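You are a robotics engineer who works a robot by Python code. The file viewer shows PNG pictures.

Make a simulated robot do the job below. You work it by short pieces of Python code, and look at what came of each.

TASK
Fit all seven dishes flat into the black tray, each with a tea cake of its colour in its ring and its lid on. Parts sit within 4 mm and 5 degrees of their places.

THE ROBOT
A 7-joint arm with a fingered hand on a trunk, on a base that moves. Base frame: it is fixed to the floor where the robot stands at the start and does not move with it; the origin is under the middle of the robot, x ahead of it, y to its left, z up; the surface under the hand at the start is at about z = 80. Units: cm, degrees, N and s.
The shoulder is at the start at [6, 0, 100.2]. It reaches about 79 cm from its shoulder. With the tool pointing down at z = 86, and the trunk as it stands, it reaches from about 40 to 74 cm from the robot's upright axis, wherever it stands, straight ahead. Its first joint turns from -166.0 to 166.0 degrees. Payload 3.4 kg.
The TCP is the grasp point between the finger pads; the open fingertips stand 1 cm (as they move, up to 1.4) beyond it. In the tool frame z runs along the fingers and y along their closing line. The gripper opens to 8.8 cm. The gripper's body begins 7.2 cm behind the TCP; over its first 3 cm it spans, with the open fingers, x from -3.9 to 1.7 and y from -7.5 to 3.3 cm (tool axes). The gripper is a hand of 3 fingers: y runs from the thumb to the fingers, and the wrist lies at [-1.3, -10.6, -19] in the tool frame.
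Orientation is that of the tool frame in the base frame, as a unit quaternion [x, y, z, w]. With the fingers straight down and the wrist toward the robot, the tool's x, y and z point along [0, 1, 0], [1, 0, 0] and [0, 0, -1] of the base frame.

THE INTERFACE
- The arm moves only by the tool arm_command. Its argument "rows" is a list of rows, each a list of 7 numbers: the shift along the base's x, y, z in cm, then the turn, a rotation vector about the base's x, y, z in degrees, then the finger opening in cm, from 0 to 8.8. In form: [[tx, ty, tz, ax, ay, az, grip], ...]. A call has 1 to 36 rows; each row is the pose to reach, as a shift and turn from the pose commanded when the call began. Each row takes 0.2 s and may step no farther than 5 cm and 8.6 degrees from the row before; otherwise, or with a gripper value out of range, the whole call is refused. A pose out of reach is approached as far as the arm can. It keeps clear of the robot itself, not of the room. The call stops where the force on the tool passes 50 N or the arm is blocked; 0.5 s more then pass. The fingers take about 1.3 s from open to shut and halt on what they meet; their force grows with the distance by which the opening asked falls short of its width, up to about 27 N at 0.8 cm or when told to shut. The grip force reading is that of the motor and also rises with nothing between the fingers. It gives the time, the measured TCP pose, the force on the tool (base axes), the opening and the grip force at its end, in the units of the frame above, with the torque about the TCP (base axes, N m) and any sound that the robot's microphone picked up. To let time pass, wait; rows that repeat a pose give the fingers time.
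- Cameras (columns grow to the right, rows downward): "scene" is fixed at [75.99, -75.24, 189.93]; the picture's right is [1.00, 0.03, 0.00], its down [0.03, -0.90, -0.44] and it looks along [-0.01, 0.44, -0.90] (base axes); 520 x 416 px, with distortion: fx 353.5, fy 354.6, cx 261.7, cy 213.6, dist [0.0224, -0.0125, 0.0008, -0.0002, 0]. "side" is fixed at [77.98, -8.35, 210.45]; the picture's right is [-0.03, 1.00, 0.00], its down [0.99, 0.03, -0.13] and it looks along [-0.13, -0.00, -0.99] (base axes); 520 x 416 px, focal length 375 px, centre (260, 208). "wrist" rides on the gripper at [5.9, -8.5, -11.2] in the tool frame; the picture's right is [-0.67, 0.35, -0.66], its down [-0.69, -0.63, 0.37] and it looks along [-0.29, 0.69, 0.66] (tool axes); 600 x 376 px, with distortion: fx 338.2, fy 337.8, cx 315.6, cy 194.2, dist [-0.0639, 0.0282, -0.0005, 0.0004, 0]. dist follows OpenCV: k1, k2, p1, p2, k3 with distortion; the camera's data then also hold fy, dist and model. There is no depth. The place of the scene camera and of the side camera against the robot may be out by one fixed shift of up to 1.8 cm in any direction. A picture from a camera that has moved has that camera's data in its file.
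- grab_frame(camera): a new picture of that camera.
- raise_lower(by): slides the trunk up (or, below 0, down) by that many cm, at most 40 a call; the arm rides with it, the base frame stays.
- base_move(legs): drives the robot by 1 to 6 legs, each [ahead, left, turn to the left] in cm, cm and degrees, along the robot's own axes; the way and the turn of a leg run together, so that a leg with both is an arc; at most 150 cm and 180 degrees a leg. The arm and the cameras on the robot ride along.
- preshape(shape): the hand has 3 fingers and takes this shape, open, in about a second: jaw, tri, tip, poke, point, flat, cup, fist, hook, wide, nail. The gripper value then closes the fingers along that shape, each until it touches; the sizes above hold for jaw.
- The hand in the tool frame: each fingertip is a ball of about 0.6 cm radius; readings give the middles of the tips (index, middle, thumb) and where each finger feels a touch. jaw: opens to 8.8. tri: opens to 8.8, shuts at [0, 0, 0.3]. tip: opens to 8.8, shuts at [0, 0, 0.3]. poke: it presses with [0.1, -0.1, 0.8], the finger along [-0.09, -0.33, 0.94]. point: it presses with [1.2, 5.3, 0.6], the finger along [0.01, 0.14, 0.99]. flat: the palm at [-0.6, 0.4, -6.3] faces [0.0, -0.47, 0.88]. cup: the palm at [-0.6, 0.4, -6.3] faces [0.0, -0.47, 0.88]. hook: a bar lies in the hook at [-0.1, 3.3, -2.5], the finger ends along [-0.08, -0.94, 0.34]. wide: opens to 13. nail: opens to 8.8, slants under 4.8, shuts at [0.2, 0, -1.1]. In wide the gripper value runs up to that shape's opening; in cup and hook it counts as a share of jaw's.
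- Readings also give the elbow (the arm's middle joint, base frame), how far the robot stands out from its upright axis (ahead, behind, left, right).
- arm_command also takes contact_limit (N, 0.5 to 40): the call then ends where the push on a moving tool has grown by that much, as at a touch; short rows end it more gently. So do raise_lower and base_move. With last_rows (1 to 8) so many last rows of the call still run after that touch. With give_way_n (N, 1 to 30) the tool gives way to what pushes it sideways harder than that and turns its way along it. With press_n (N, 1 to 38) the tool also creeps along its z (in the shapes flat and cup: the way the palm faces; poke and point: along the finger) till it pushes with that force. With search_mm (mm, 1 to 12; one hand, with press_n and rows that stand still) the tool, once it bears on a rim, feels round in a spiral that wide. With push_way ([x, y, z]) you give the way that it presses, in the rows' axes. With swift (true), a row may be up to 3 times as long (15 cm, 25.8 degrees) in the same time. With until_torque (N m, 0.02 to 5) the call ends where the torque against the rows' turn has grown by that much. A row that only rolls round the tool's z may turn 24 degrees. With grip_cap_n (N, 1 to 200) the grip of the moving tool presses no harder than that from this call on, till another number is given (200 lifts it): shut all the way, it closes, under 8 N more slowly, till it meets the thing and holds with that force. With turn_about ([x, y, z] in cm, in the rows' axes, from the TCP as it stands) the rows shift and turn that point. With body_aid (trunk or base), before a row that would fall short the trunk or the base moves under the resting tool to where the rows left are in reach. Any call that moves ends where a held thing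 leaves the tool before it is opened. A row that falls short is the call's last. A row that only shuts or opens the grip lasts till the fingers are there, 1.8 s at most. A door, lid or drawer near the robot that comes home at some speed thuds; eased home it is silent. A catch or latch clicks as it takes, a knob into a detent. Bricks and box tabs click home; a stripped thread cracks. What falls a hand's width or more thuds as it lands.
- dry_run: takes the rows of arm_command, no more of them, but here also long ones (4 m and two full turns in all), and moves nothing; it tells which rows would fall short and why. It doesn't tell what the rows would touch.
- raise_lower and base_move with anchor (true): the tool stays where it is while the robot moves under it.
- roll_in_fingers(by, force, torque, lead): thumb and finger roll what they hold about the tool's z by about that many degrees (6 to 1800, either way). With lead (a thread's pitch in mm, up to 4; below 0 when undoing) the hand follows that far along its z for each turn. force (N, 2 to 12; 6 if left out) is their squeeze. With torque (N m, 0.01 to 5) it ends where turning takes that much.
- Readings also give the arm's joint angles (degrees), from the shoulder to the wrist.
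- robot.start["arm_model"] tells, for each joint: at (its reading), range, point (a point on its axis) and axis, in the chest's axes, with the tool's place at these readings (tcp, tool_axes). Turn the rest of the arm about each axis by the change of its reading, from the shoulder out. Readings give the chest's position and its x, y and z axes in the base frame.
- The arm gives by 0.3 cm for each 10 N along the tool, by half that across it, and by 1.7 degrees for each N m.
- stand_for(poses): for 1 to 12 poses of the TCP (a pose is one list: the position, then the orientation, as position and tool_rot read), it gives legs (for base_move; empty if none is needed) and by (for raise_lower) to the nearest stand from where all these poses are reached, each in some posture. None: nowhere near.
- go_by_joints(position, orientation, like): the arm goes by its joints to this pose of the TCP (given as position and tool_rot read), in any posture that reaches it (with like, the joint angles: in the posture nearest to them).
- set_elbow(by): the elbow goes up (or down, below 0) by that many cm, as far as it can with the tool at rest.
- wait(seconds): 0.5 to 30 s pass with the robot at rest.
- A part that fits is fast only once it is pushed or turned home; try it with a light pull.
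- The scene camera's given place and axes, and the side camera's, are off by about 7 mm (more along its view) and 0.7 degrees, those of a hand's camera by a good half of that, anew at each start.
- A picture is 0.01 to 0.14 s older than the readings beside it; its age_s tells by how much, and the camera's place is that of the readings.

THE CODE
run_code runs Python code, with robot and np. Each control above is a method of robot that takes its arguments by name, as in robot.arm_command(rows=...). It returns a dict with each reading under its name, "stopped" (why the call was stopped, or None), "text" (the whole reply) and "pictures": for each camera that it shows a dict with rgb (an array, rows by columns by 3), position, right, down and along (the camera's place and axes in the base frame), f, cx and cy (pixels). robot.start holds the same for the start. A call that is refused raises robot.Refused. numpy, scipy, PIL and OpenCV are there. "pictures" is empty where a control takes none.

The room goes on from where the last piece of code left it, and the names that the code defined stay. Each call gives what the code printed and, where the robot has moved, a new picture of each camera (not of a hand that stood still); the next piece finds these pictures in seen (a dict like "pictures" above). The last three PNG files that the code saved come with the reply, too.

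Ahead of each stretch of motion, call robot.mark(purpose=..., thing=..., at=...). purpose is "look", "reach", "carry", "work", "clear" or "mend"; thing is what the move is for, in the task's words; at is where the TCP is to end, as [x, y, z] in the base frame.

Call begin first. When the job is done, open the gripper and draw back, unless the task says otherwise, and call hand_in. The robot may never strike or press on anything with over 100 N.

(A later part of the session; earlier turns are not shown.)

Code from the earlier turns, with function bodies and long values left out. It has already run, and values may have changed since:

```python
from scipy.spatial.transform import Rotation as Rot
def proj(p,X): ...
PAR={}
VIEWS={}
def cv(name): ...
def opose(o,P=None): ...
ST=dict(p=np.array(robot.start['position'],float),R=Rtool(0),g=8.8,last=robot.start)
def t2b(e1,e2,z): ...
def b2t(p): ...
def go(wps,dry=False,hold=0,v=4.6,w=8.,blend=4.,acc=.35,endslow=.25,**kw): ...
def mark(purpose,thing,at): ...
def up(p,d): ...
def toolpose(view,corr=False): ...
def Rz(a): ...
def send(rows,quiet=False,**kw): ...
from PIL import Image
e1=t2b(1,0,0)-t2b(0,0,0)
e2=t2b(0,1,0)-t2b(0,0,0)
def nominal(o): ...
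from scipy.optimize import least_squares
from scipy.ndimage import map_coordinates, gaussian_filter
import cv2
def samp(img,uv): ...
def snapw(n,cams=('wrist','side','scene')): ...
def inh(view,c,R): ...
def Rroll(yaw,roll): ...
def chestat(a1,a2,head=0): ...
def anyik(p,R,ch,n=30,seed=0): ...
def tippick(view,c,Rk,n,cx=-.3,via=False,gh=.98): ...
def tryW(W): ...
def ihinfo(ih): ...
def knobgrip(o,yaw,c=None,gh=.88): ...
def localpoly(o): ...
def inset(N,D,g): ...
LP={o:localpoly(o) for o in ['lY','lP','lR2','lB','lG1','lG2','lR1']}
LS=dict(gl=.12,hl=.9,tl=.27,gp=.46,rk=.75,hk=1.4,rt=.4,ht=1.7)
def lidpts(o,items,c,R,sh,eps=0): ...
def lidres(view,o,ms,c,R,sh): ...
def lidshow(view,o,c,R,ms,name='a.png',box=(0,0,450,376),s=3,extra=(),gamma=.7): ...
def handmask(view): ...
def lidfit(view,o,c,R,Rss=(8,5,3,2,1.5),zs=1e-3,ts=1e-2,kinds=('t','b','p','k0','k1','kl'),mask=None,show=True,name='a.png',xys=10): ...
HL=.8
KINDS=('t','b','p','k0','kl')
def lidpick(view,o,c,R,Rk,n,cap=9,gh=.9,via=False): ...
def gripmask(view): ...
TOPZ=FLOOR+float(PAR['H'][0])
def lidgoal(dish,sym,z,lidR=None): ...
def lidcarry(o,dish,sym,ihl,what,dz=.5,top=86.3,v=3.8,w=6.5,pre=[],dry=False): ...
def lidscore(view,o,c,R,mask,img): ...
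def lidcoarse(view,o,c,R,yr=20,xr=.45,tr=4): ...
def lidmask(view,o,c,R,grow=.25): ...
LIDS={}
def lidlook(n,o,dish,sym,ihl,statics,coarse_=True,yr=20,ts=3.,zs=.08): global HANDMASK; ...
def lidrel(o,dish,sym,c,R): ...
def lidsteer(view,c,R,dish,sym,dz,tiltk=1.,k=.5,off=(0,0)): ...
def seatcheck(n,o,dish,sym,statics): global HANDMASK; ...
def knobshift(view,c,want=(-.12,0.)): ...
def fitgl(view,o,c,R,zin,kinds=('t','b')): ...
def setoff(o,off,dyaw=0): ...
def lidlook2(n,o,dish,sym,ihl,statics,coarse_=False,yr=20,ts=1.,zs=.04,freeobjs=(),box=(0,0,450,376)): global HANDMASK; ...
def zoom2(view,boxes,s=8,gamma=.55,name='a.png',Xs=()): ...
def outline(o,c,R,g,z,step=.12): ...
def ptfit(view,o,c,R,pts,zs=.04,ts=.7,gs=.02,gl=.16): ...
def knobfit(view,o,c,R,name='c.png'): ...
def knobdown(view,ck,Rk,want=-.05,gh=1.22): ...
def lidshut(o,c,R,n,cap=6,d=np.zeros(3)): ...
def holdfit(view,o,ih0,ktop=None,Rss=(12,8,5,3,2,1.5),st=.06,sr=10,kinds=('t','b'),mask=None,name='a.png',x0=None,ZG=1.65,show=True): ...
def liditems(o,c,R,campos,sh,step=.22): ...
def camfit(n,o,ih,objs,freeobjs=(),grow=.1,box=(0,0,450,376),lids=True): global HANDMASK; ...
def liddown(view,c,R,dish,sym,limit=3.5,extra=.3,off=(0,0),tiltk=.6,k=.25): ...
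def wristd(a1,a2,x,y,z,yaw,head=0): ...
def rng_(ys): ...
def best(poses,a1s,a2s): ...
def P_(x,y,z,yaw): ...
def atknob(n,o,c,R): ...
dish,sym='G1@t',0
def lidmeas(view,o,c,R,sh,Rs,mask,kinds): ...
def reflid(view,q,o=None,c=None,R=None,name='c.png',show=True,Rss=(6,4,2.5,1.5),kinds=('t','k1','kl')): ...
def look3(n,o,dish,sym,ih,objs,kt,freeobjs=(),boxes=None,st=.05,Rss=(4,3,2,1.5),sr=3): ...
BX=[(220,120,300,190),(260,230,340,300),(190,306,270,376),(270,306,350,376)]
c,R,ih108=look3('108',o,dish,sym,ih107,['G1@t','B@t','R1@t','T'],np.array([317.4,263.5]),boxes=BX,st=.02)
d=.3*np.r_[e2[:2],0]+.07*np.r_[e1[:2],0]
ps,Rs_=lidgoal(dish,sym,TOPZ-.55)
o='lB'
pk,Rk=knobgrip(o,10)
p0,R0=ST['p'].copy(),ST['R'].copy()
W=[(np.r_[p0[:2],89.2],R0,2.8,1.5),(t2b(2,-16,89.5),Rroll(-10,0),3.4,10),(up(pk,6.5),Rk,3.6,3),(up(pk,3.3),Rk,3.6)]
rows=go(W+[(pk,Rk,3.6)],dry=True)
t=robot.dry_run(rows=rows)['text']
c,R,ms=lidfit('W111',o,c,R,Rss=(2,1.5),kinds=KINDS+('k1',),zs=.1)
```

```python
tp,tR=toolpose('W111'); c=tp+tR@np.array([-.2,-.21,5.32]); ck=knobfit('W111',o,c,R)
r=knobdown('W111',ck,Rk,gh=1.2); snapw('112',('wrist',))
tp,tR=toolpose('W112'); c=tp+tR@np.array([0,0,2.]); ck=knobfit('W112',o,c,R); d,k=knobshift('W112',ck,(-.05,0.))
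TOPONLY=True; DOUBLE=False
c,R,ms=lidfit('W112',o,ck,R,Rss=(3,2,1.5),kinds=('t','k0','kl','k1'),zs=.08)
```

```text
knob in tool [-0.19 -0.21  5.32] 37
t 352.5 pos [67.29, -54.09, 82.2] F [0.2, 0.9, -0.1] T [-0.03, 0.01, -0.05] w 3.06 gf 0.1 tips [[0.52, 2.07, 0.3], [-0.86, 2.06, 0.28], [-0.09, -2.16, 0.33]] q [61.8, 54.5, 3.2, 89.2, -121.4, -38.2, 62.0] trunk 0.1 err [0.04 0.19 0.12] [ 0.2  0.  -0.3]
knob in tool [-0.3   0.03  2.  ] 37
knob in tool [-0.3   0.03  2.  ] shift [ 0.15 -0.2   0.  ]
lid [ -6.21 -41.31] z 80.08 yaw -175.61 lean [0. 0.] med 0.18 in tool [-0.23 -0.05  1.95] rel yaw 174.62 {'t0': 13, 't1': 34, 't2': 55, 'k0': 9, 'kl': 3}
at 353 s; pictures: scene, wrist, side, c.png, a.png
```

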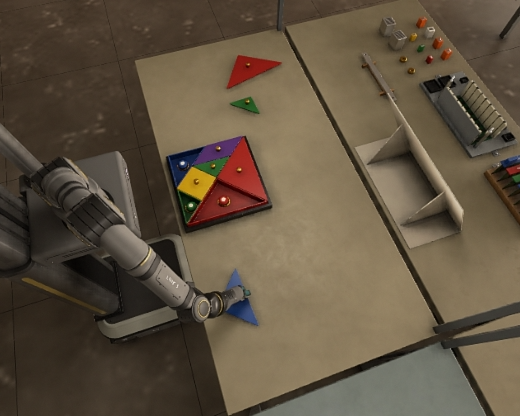

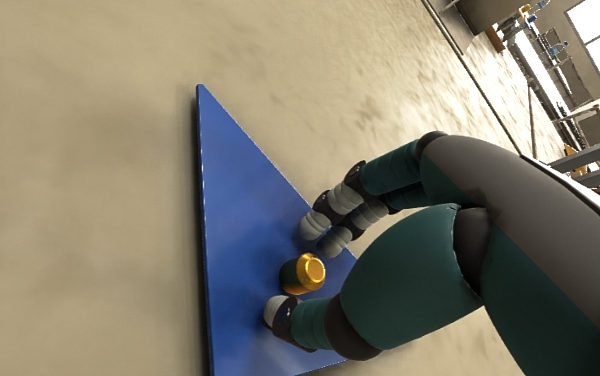

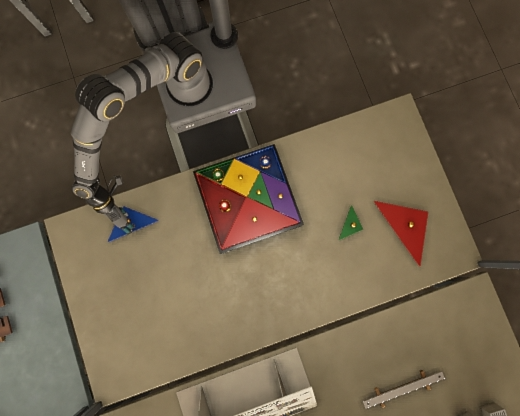

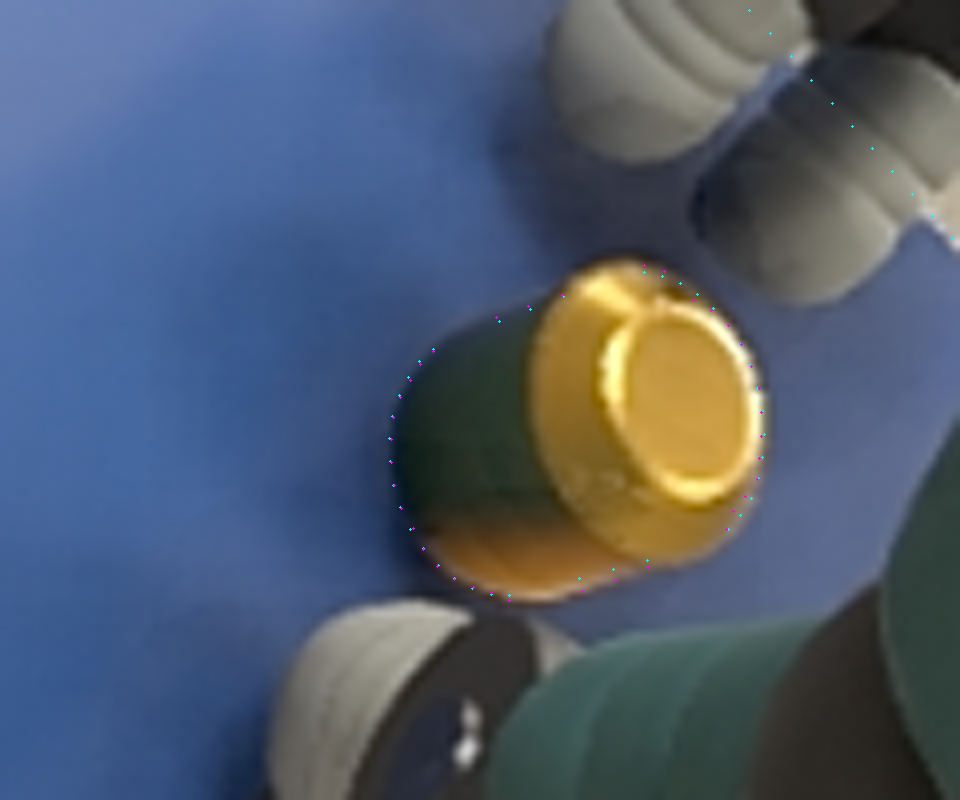

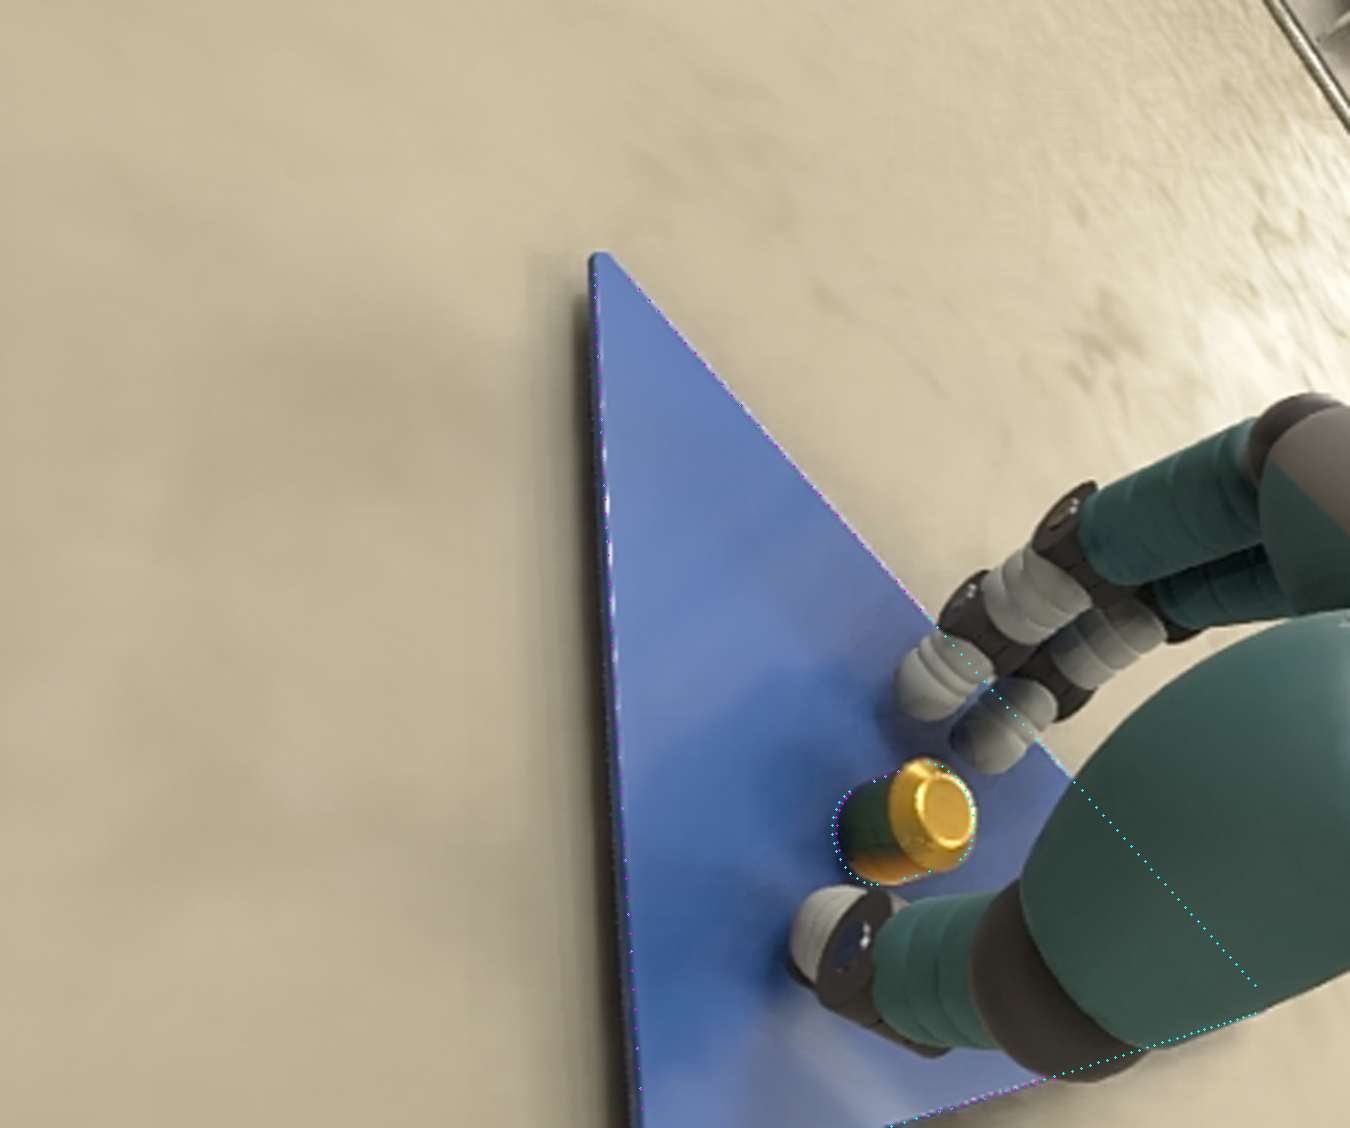

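```python
d=np.array([.13,-.17,0]); r=send([list(np.r_[d*.6,0,0,0,2.8]),list(np.r_[d,0,0,0,2.6])]); snapw('113',('wrist',))
tp,tR=toolpose('W113'); c=tp+tR@np.array([-.05,0,1.97]); ck=knobfit('W113',o,c,R); d,k=knobshift('W113',ck,(-.05,0.))
assert -.2<k[0]<.13
c,R,ms=lidfit('W113',o,ck,R,Rss=(3,2,1.5),kinds=('t','k0','kl','k1'),zs=.08,show=False)
ihl=lidshut(o,c,R,'114',cap=7)
```

```text
t 353.7 pos [67.32, -54.29, 82.06] F [0.4, -0.4, 0.1] T [0.03, -0.02, 0.01] w 2.64 gf 0.1 tips [[0.53, 1.8, 0.35], [-0.96, 1.84, 0.31], [-0.02, -1.76, 0.19]] q [61.7, 54.9, 2.9, 88.3, -121.7, -38.5, 62.4] trunk 0.1 err [-0.06  0.16 -0.02] [ 0.1  0.1 -0.3]
knob in tool [-0.04  0.09  1.97] 37
knob in tool [-0.04  0.09  1.97] shift [0.07 0.05 0.  ]
t 355.3 pos [67.32, -54.29, 82.05] F [-0.01, -0.1, 0.19] T [-0.02, 0.0, -0.04] w 0.96 gf 5.0 tips [[0.51, 1.18, 0.39], [-0.89, 0.93, 0.26], [-0.04, -1.22, 0.38]] q [61.7, 54.9, 3.0, 88.3, -121.6, -38.4, 62.4] trunk 0.1 err [-0.06  0.16 -0.03] [ 0.2  0.  -0.3]
    None {'touch': [[0.39, 0.85, 0.47], [-0.46, 0.69, 0.26], [-0.05, -0.68, 0.33]]}
lid [ -5.98 -41.18] z 80.04 yaw -174.50 lean [ 0.1 -0. ] med 0.12 in tool [0.07 0.19 1.92] rel yaw 175.78 {'t0': 15, 't1': 36, 't2': 56}
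at 355 s; pictures: scene, wrist, side, c.png
```

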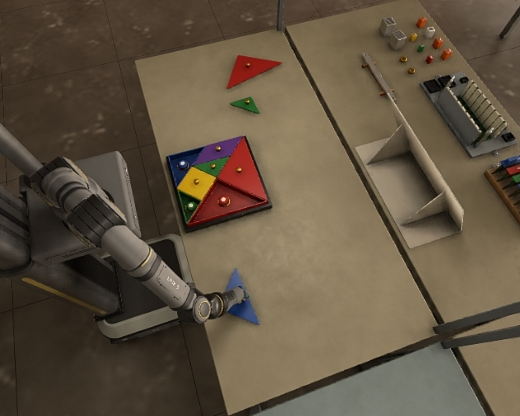

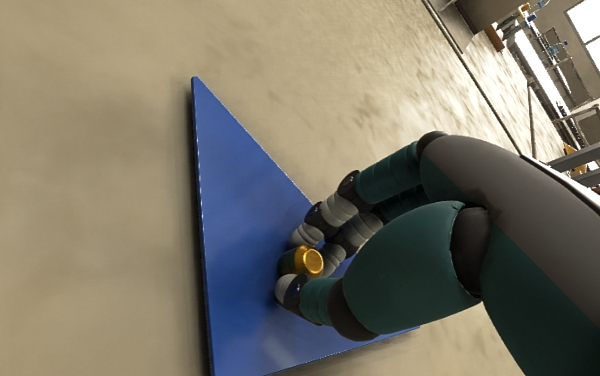

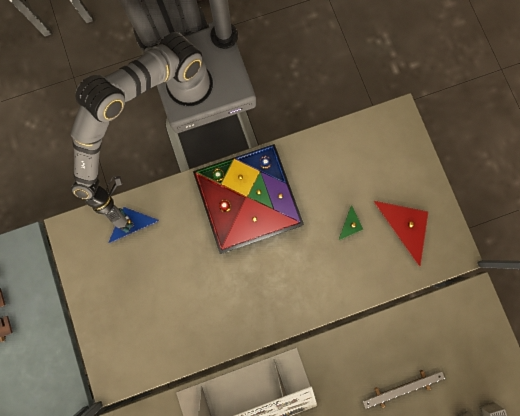

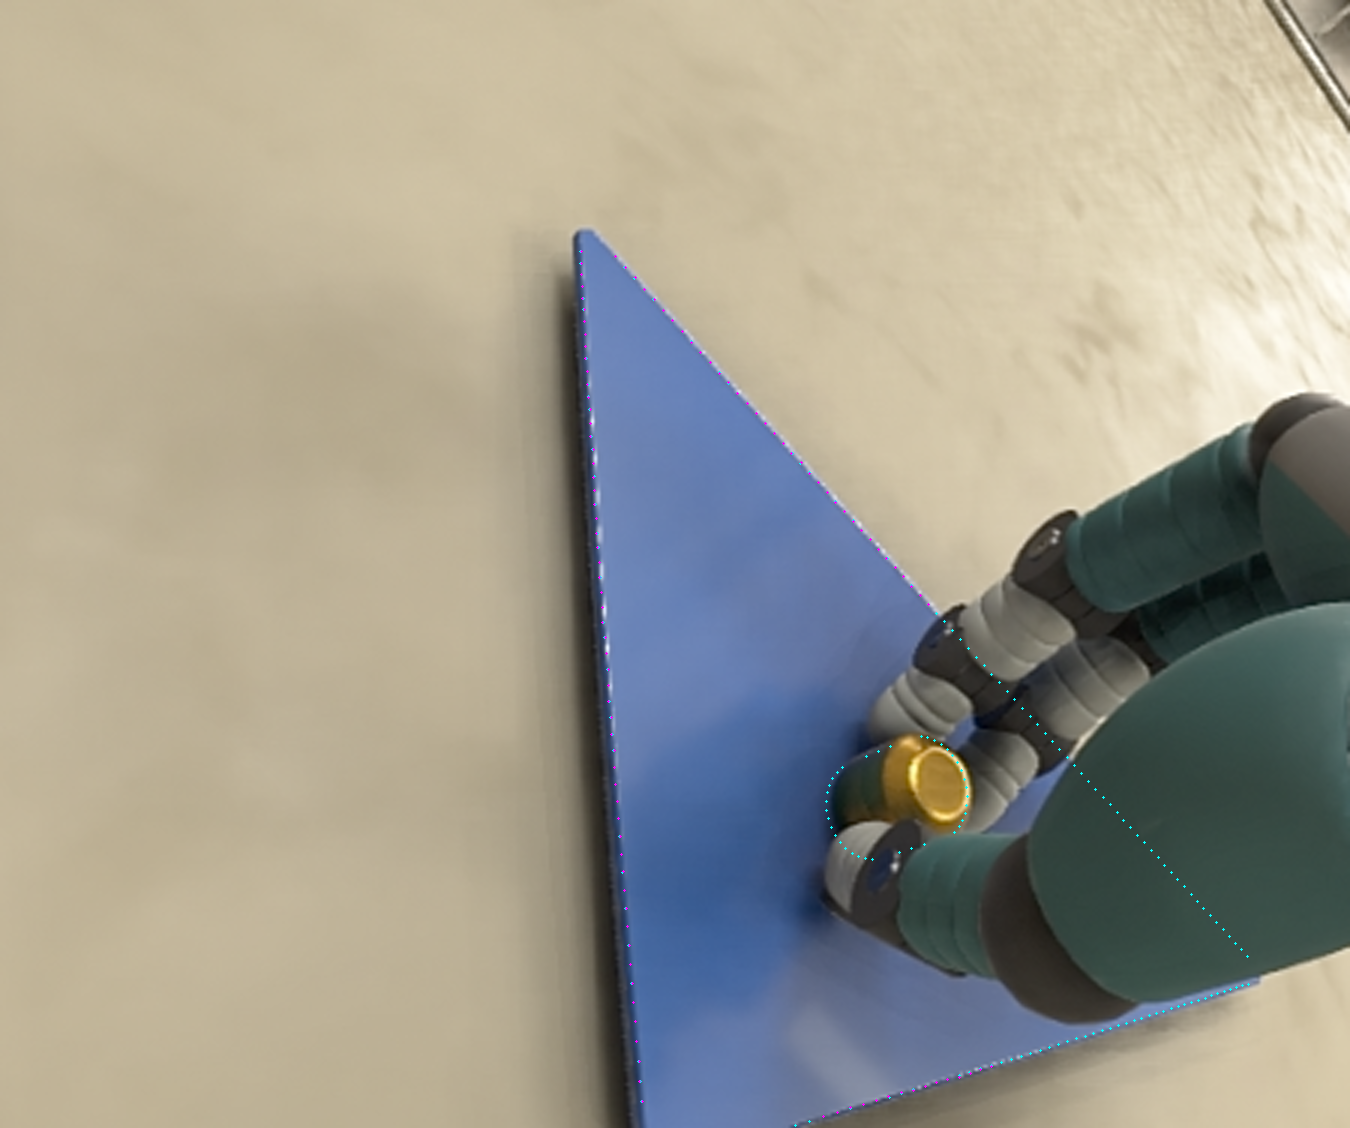

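```python
dish,sym='B@t',0
zt_=88+ihl[0][2]
pre=[(t2b(3,-16,zt_),Rroll(-14,0),0,10),(t2b(-2,3,zt_),Rroll(-36,0),0,6)]
r=lidcarry(o,dish,sym,ihl,'lid of the blue dish',dz=1.0,top=88,pre=pre,v=3.4,w=6)
snapw('115',('wrist',))
c,R=holdfit('W115',o,ihl,Rss=(10,8,5,3,2,1.5),st=.05,sr=5); ih115=inh('W115',c,R)
BX=[(160,60,240,130),(260,230,340,300),(180,306,260,376),(300,306,380,376)]
zoom2('W115',BX,gamma=.55,name='c.png',Xs=[(outline(o,c,R,LS['gl'],.8,.2),(0,255,255)),(c+np.array([[.42*np.cos(a),.42*np.sin(a),HL+LS['ht']] for a in np.linspace(0,6.28,24)])@R.T,(255,255,255))])
```

```text
tool at [-10.1   9.9] yaw -41
23 every row is in reach
t 360.9 pos [45.19, -8.16, 87.33] F [0.06, -0.01, -0.57] T [0.01, -0.06, 0.04] w 0.96 gf 6.9 tips [[0.47, 1.04, 0.35], [-0.89, 0.93, 0.26], [-0.04, -1.13, 0.23]] q [-110.7, 56.1, -66.6, 131.9, 30.6, 26.5, 68.5] trunk 0.1 err [ 0.04  0.01 -0.04] [-0.   0.2  0.1]
    None {'touch': [[0.44, 0.75, 0.28], [-0.64, 0.59, 0.31], [-0.03, -0.69, 0.17]]}
shift [-0.01 -0.12 -0.01] turn(tool) [-0.6 -0.8 -3.1] sd [0.02 0.03 0.04 0.4  0.58 0.29] lean [-0.2  0.8] med 0.27 in tool [0.04 0.09 1.91] 100
at 361 s; pictures: scene, wrist, side, a.png, c.png
```

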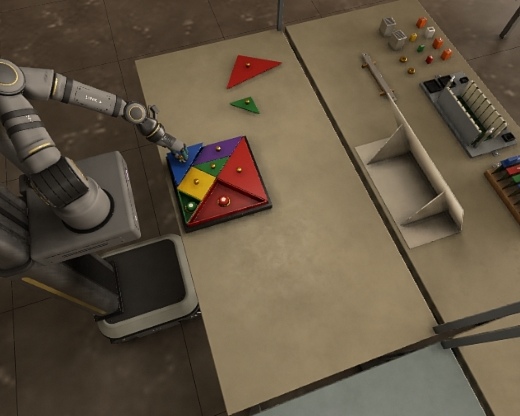

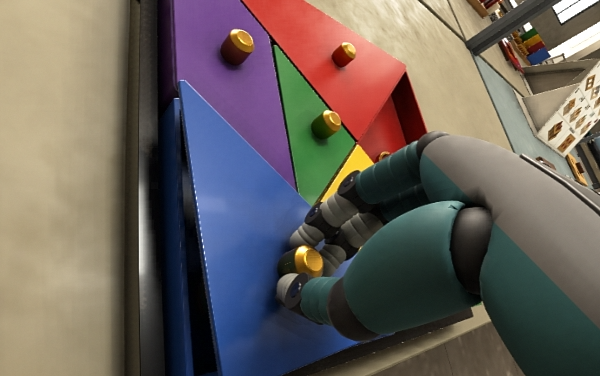

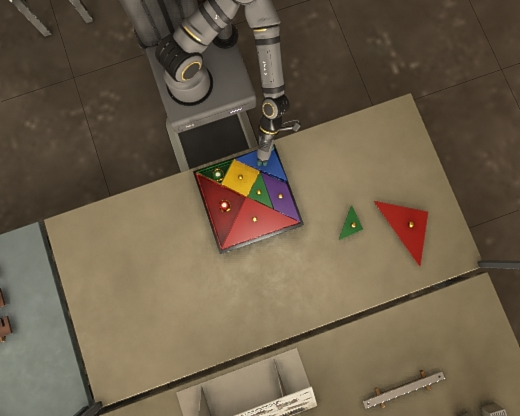

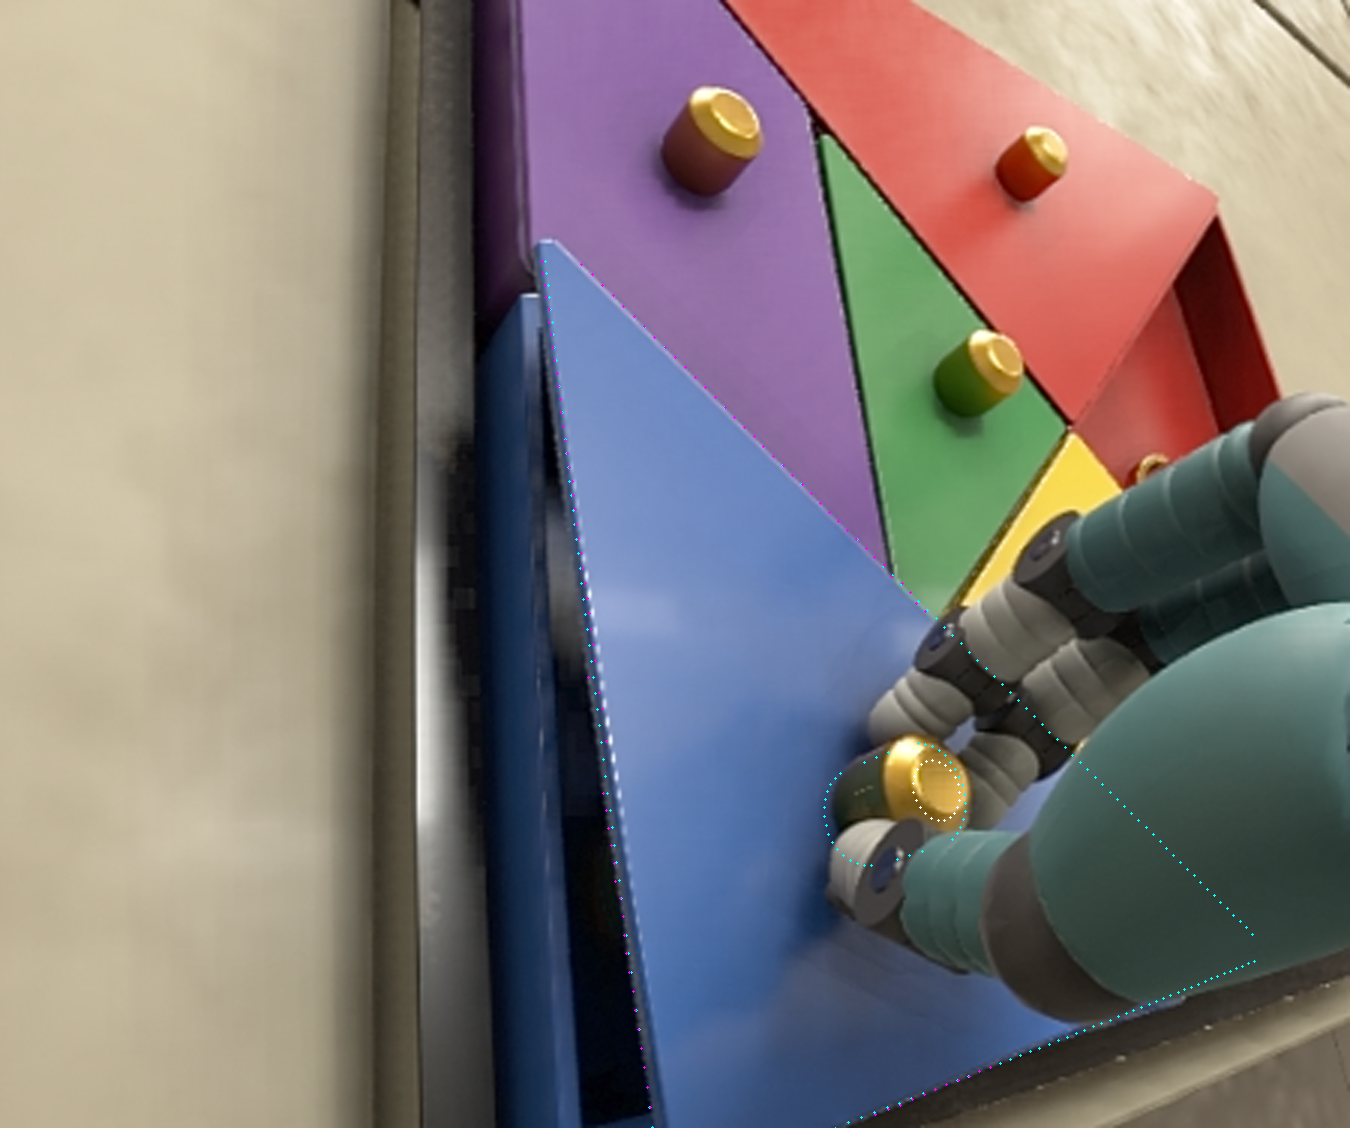

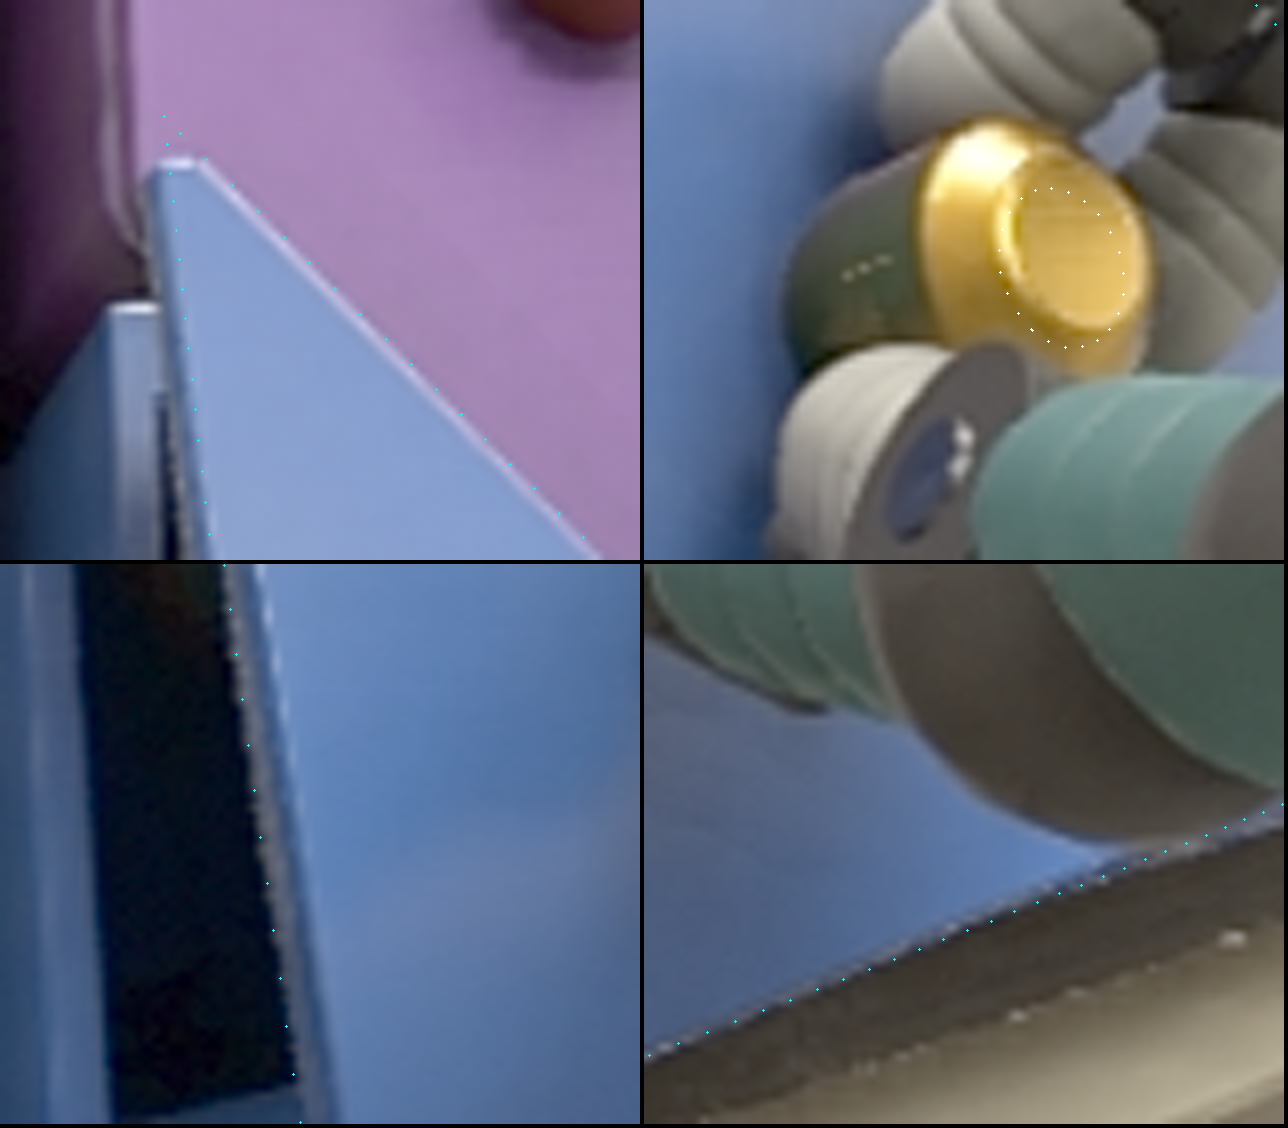

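```python
def holdpts(view,o,ih0,pts,ktop=None,st=.06,sr=6,ZG=1.65):
    tp,tR=toolpose(view,True); c0,R0=tp+tR@ih0[0],tR@ih0[1]; G=c0+R0@np.array([0,0,ZG]); v=cv(view); N,D=LP[o]; n=len(N); V=inset(N,D,LS['gl'])
    def pose(x):
        R=Rot.from_rotvec(np.radians(x[3:6])).as_matrix()@R0; return G+x[:3]-R@np.array([0,0,ZG]),R
    def res(x,assign=None):
        cc,RR=pose(x); out=[]; asg=[]
        cur=[proj(v,cc+np.array([np.r_[V[i]*(1-t)+V[(i+1)%n]*t,.8] for t in np.linspace(0,1,120)])@RR.T) for i in range(n)]
        for j,q in enumerate(pts):
            i=assign[j] if assign else (int(q[2]) if len(q)>2 else int(np.argmin([np.linalg.norm(C-q[:2],axis=1).min() for C in cur]))); C=cur[i]; q=np.array(q[:2])
            k=min(np.linalg.norm(C-q,axis=1).argmin(),len(C)-2); t=C[k+1]-C[k]; t/=np.linalg.norm(t)
            out.append(t[0]*(q[1]-C[k][1])-t[1]*(q[0]-C[k][0])); asg.append(i)
        return np.array(out),asg
    x=np.zeros(6); _,asg=res(x)
    def F(x):
        c,R=pose(x); k=(proj(v,(c+R@np.array([0,0,HL+LS['ht']]))[None])[0]-ktop)/.5 if ktop is not None else []
        return np.r_[res(x,asg)[0]/.35,k,x[:3]/st,x[3:]/sr]
    sol=least_squares(F,x); x=sol.x; c,R=pose(x)
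    print('res',res(x,asg)[0].round(1),asg,'knob',(sol.fun[len(pts):len(pts)+2]*.5).round(1),'shift',(tR.T@x[:3]).round(2),'turn',(tR.T@x[3:]).round(1),'lean',np.degrees(R[:2,2]).round(1),'in tool',(tR.T@(c-tp)).round(2),'sd',np.sqrt(np.diag(np.linalg.inv(sol.jac.T@sol.jac))).round(2))
    return c,R
pts=[(180.5,82.6,2),(186.75,128.9,2),(186.4,80.5,1),(234.5,128.9,1),(211.75,307.5,2),(222.25,374.4,2),(300.9,366.6,0),(351.5,345.5,0)]
kt=np.array([313.75,259.9])
c,R=holdpts('W115',o,ihl,pts,kt); ih115=inh('W115',c,R)
DOUBLE=True
c,R=holdfit('W115',o,ih115,ktop=kt,Rss=(1.5,1.5),st=.03,sr=2); ih115b=inh('W115',c,R)
c,R=camfit('115',o,ih115,['B@t','R1@t','T','P@t']); lidrel(o,dish,sym,c,R)
pd,Rd=lidgoal(dish,sym,TOPZ)
BX=[(160,60,240,130),(300,110,380,180),(160,306,240,376),(160,180,240,250)]
zoom2('W115',BX,gamma=.55,name='c.png',Xs=[(outline(o,c,R,LS['gl'],.8,.2),(0,255,255)),(outline(o,pd,Rd,.08,0,.2),(255,255,255)),(outline(o,pd,Rd,.34,0,.2),(255,255,0))]+[(outline(q,*LIDS[q],.13,.8,.2),(0,255,0)) for q in LIDS if q!=o])
```

```text
res [ 0.2 -0.2 -0.   0.2  0.1 -0.1  0.3  0. ] [2, 2, 1, 1, 2, 2, 0, 0] knob [0.3 0.3] shift [-0.   -0.03 -0.07] turn [ 2.1  0.  -3.4] lean [ 2.2 -0.8] in tool [0.07 0.1  1.84] sd [0.01 0.02 0.03 0.69 0.53 0.18]
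shift [ 0.02 -0.03 -0.03] turn(tool) [-0.8 -0.2 -0.3] sd [0.01 0.01 0.02 0.36 0.25 0.15] lean [ 1.5 -0.3] med 0.13 in tool [0.08 0.1  1.81] 103
n 61 median|r| 0.242 rms 0.292
B@t off [-0.11 -0.04] |0.12| yaw -0.1
v [ 0.2  -0.02 -0.09 -0.09  0.19  0.18]
lid - dish: base [ 0.03 -0.03] plug above rim 1.25 yaw 3.58 corners dz [1.47 1.09 1.1 ]
at 361 s; pictures: a.png, b.png, c.png
```

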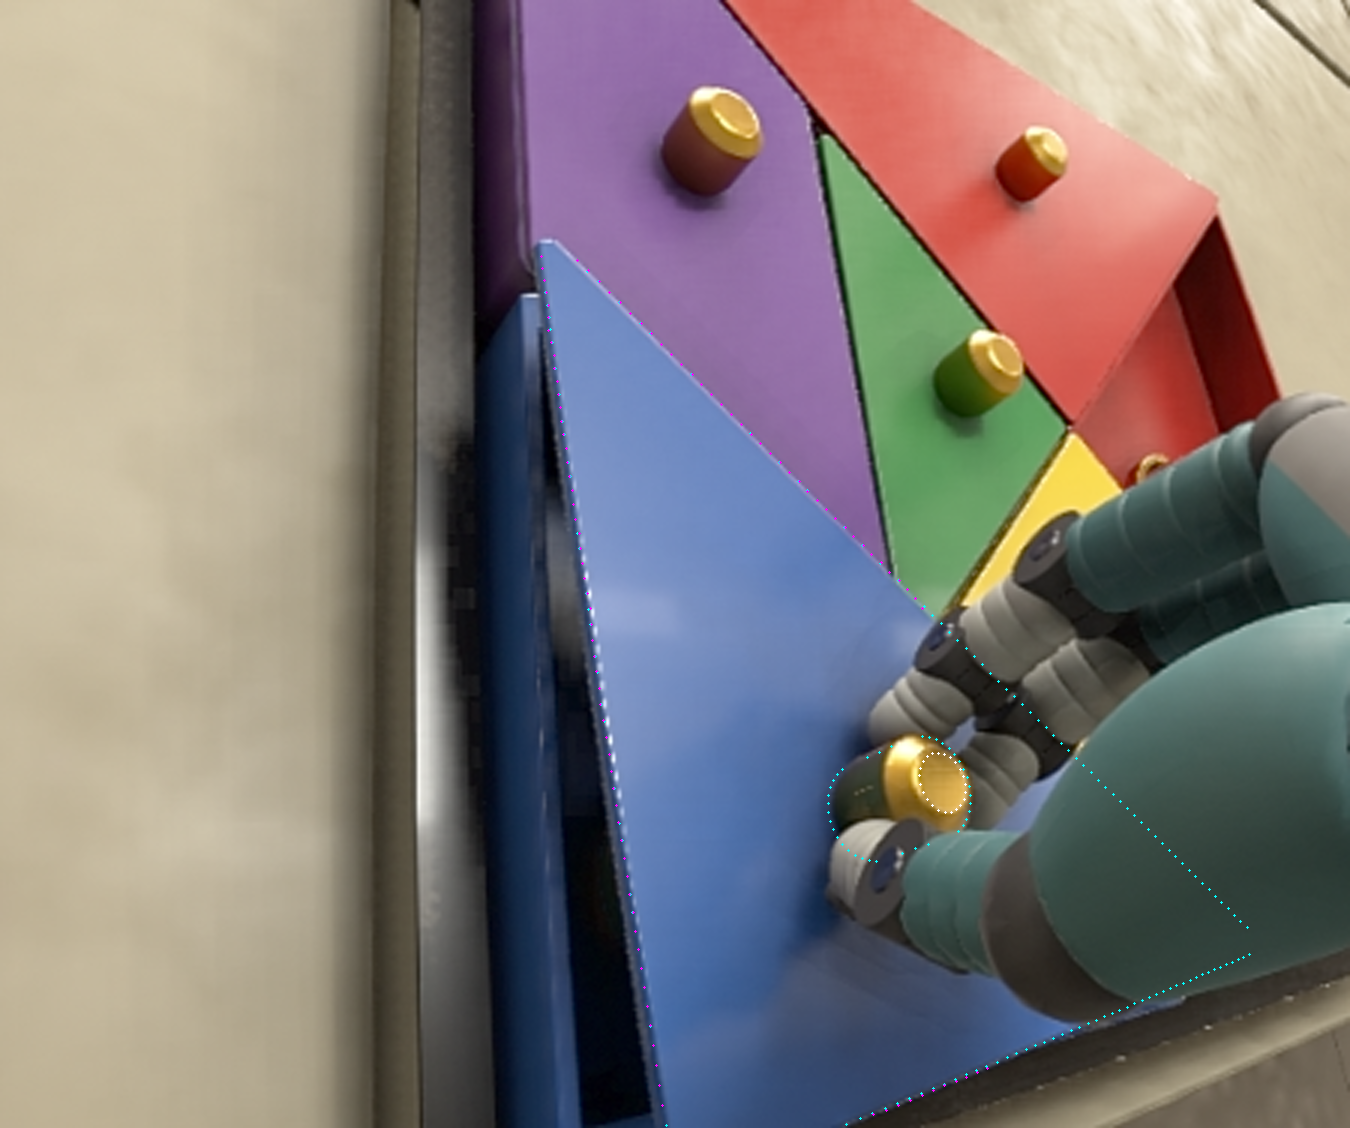

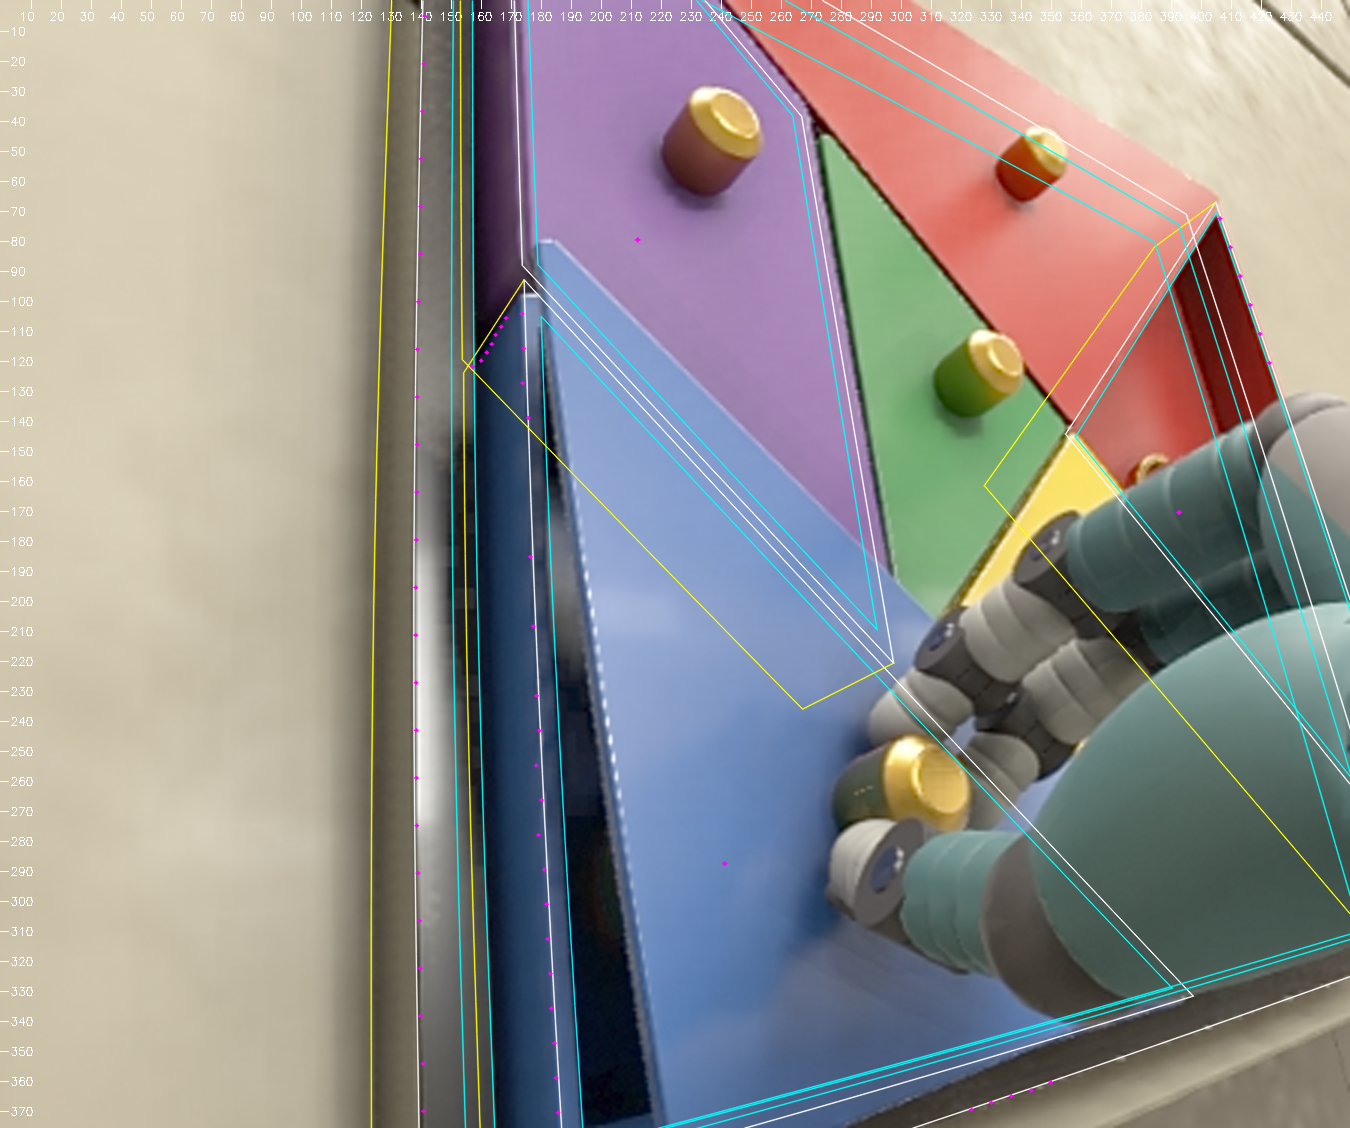

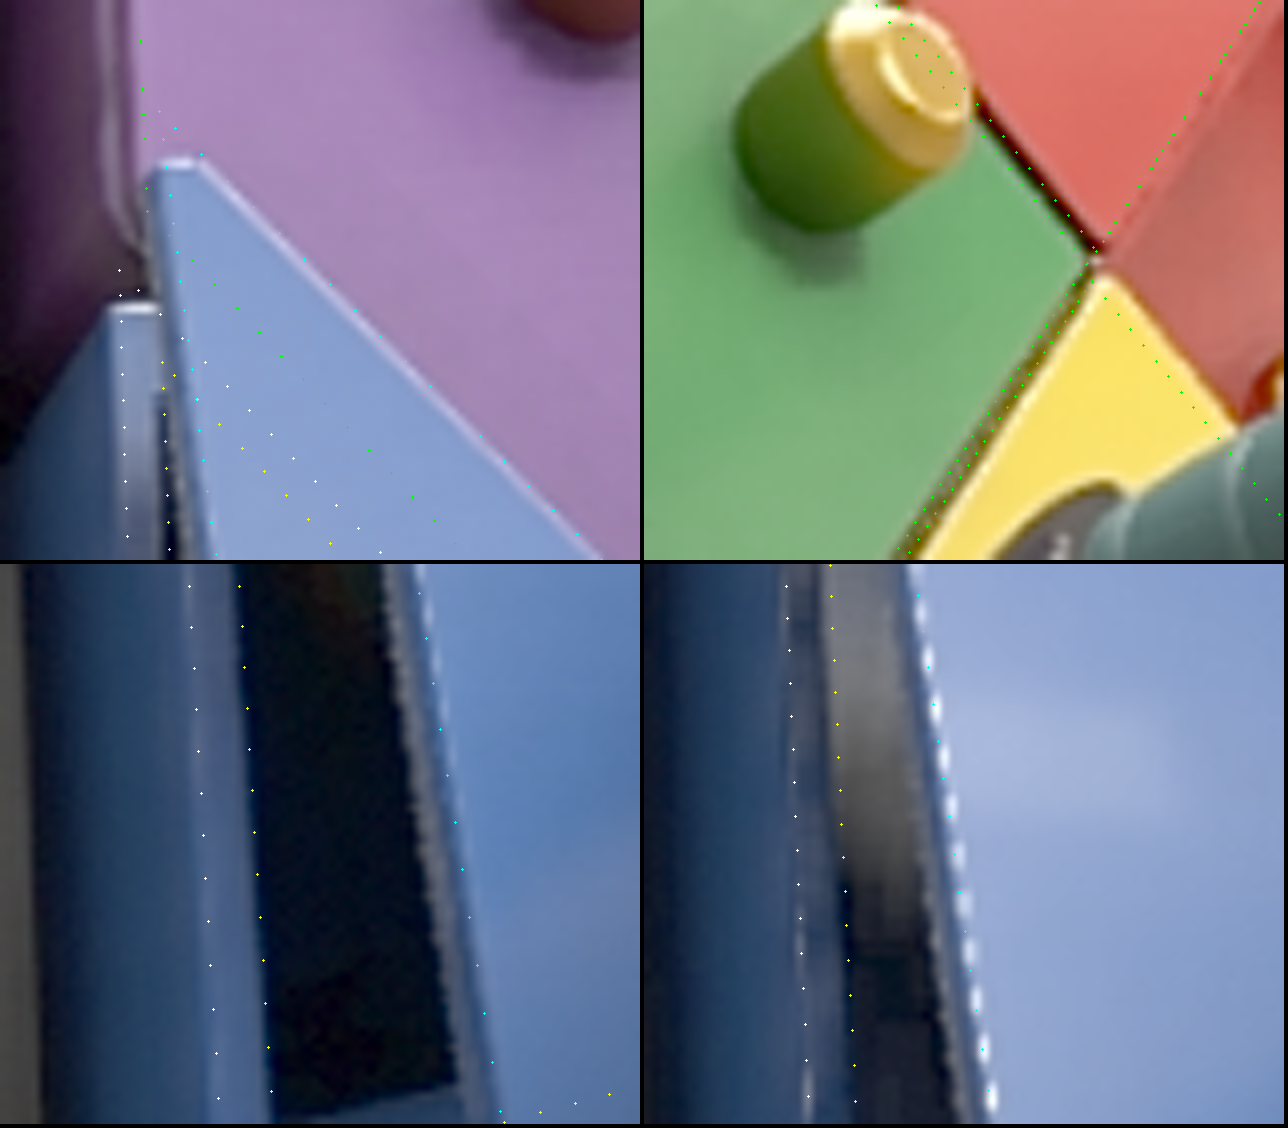

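```python
def edgemeas(view,o,c,R,g,z,Rs,mask,edges=None,sign=0,thr=5,end=.8):
    v=cv(view); img=np.sqrt(gaussian_filter(VIEWS[view]['rgb'].astype(float),(.6,.6,0)))*16; N,D=LP[o]; V=inset(N,D,g); n=len(N); P=[];T=[];I=[]
    for i in (range(n) if edges is None else edges):
        a,b=V[i],V[(i+1)%n]; L=np.linalg.norm(b-a)
        for t in np.arange(end,L-end,.35)/L: P.append(np.r_[a+(b-a)*t,z]); T.append(np.r_[(b-a)/L,0]); I.append(np.r_[-N[i],0])
    P,T,I=map(np.array,(P,T,I)); X=c+P@R.T; uv=proj(v,X); t=proj(v,X+T@R.T*.02)-uv; t/=np.linalg.norm(t,axis=1)[:,None]; nrm=np.c_[t[:,1],-t[:,0]]
    nrm*=np.sign(((proj(v,X+I@R.T*.02)-uv)*nrm).sum(1))[:,None]
    ang=np.arccos(((X-np.array(v['position']))@np.array(v['along']))/np.linalg.norm(X-np.array(v['position']),axis=1))
    s=np.arange(-Rs-1,Rs+1.01,.25); prof=np.mean([samp(img,(uv+t*k)[:,None]+nrm[:,None]*s[None,:,None]) for k in(-1,0,1)],0); df=prof[:,4:]-prof[:,:-4]
    g_=np.linalg.norm(df,axis=2) if sign==0 else np.maximum(sign*df.sum(2)/1.7,0); sc=s[2:-2]; out=[]
    for i in range(len(X)):
        if ang[i]>.95 or not(3<uv[i,0]<596 and 3<uv[i,1]<372) or mask[int(uv[i,1]),int(uv[i,0])]: continue
        j=np.argmax(g_[i]*np.exp(-.5*(sc/(1.5*Rs))**2))
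        if j in(0,len(sc)-1) or g_[i,j]<thr: continue
        a,b,cc=g_[i,j-1:j+2]; d=sc[j]+(.125*(a-cc)/(a-2*b+cc) if a-2*b+cc<0 and b>=max(a,cc) else 0)
        out.append((P[i],uv[i]+nrm[i]*d,nrm[i]))
    return out
LIDOF={'B@t':'lB','G1@t':'lG1','G2@t':'lG2','R1@t':'lR1','R2@t':'lR2','P@t':'lP','Y@t':'lY'}
def camfit2(view,mask,rims=(),lids=(),ktops={},Rss=(3,2,1.5),name='b.png',box=(0,0,450,376),sl=.06,upd=False,keep=False):
    # rims: (dish,g,edges,sign); lids: names; each lid may shift by a small prior
    key='v_'+view; v0=PAR[key].copy() if keep else np.zeros(6); x=np.r_[PAR[key],np.zeros(3*len(lids))]
    lp=lambda x,k:(LIDS[lids[k]][0]+np.r_[x[6+3*k:8+3*k],0],Rz(x[8+3*k])@LIDS[lids[k]][1])
    for Rs in Rss:
        PAR[key][:]=x[:6]; M=[]
        for (dsh,g,ed,sg) in rims:
            pd,Rd=lidgoal(dsh,0,TOPZ); M.append((None,pd,Rd,edgemeas(view,LIDOF[dsh],pd,Rd,g,0,Rs,mask,ed,sg,thr=3)))
        for k,q in enumerate(lids): M.append((k,None,None,edgemeas(view,q,*lp(x,k),.13,.8,Rs,mask,None,0 if q in NOSIGN else 1)))
        def F(x,raw=False):
            PAR[key][:]=x[:6]; v=cv(view); r=[]
            for k,pd,Rd,ms in M:
                if not ms: r.append(np.zeros(0)); continue
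                c_,R_=(pd,Rd) if k is None else lp(x,k)
                r.append(((proj(v,c_+np.array([m[0] for m in ms])@R_.T)-np.array([m[1] for m in ms]))*np.array([m[2] for m in ms])).sum(1))
            kr=[proj(v,(lp(x,lids.index(q))[0]+[0,0,HL+LS['ht']])[None])[0]-np.array(kt) for q,kt in ktops.items()]
            if raw: return r,kr
            r=np.concatenate(r); r=np.sign(r)*np.sqrt(2*(np.sqrt(1+(r/.3)**2)-1))*.4
            return np.r_[r,np.ravel(kr)/.5,(x[:6]-v0)/np.array([.25]*3+[.1]*3),x[6:]/np.tile([sl,sl,sl*5],len(lids))]
        sol=least_squares(F,x); x=sol.x
    r,kr=F(x,True); print('v',x[:6].round(2),'n/med',[(len(a),round(float(np.median(a)),2),round(float(np.median(np.abs(a))),2)) for a in r if len(a)],'knobs',np.round(kr,1).tolist())
    for k,q in enumerate(lids):
        c_,R_=lp(x,k); dsh=[a for a,b in LIDOF.items() if b==q][0]; dsh=DISHOF.get(q,dsh)
        print('  ',q,'moved',x[6+3*k:9+3*k].round(2),'from nominal',(b2t(c_[:2])-nominal(dsh)[0]).round(2))
    v=cv(view); x0,y0,x1,y1=box; s=3; im=VIEWS[view]['rgb'][y0:y1,x0:x1].astype(float); im=cv2.resize((255*(im/255)**.6).astype(np.uint8),None,fx=s,fy=s,interpolation=cv2.INTER_CUBIC)
    f=lambda q:(int((q[0]-x0+.5)*s),int((q[1]-y0+.5)*s))
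    for k,pd,Rd,ms in M:
        c_,R_=(pd,Rd) if k is None else lp(x,k)
        for m in ms: cv2.circle(im,f(proj(v,(c_+R_@m[0])[None])[0]),1,(0,255,255),-1); cv2.circle(im,f(m[1]),1,(255,0,255),-1)
    Image.fromarray(im).save(name)
    if upd:
        new=[lp(x,k) for k in range(len(lids))]
        for q,p in zip(lids,new): LIDS[q]=p
NOSIGN=set(); DISHOF={}
tp,tR=toolpose('W115',True); c,R=tp+tR@ih115[0],tR@ih115[1]
m=gripmask('W115')|lidmask('W115',o,c,R,.1)
RIMS=[('B@t',.34,[2],-1),('B@t',.08,[2],1)]
camfit2('W115',m,RIMS,['lP','lG1','lR2','lY'])
tp,tR=toolpose('W115',True); c,R=tp+tR@ih115[0],tR@ih115[1]; lidrel(o,dish,sym,c,R)
zoom2('W115',[(160,60,240,130),(300,110,380,180),(160,306,240,376),(340,306,420,376)],gamma=.55,name='c.png',Xs=[(outline(o,c,R,LS['gl'],.8,.2),(0,255,255)),(outline(o,pd,Rd,.08,0,.2),(255,255,255)),(outline(o,pd,Rd,.34,0,.2),(255,255,0))]+[(outline(q,*LIDS[q],.13,.8,.2),(0,255,0)) for q in LIDS if q!=o])
```

```text
v [ 0.08 -0.13  0.25 -0.04  0.1   0.1 ] n/med [(22, -0.19, 0.25), (31, 0.13, 0.48), (49, -0.02, 0.1), (68, 0.01, 0.1), (80, 0.02, 0.09), (13, 0.09, 0.12)] knobs []
   lP moved [-0.01 -0.01 -0.2 ] from nominal [ 0.01 -0.05]
   lG1 moved [ 0.04  0.12 -0.22] from nominal [-0.05 -0.01]
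   lR2 moved [-0.06 -0.17 -0.38] from nominal [-0.22 -0.28]
   lY moved [0.02 0.05 0.09] from nominal [-0.12  0.16]
lid - dish: base [ 0.28 -0.09] plug above rim 0.99 yaw 3.46 corners dz [1.21 0.84 0.84]
at 361 s; pictures: b.png, c.png
```

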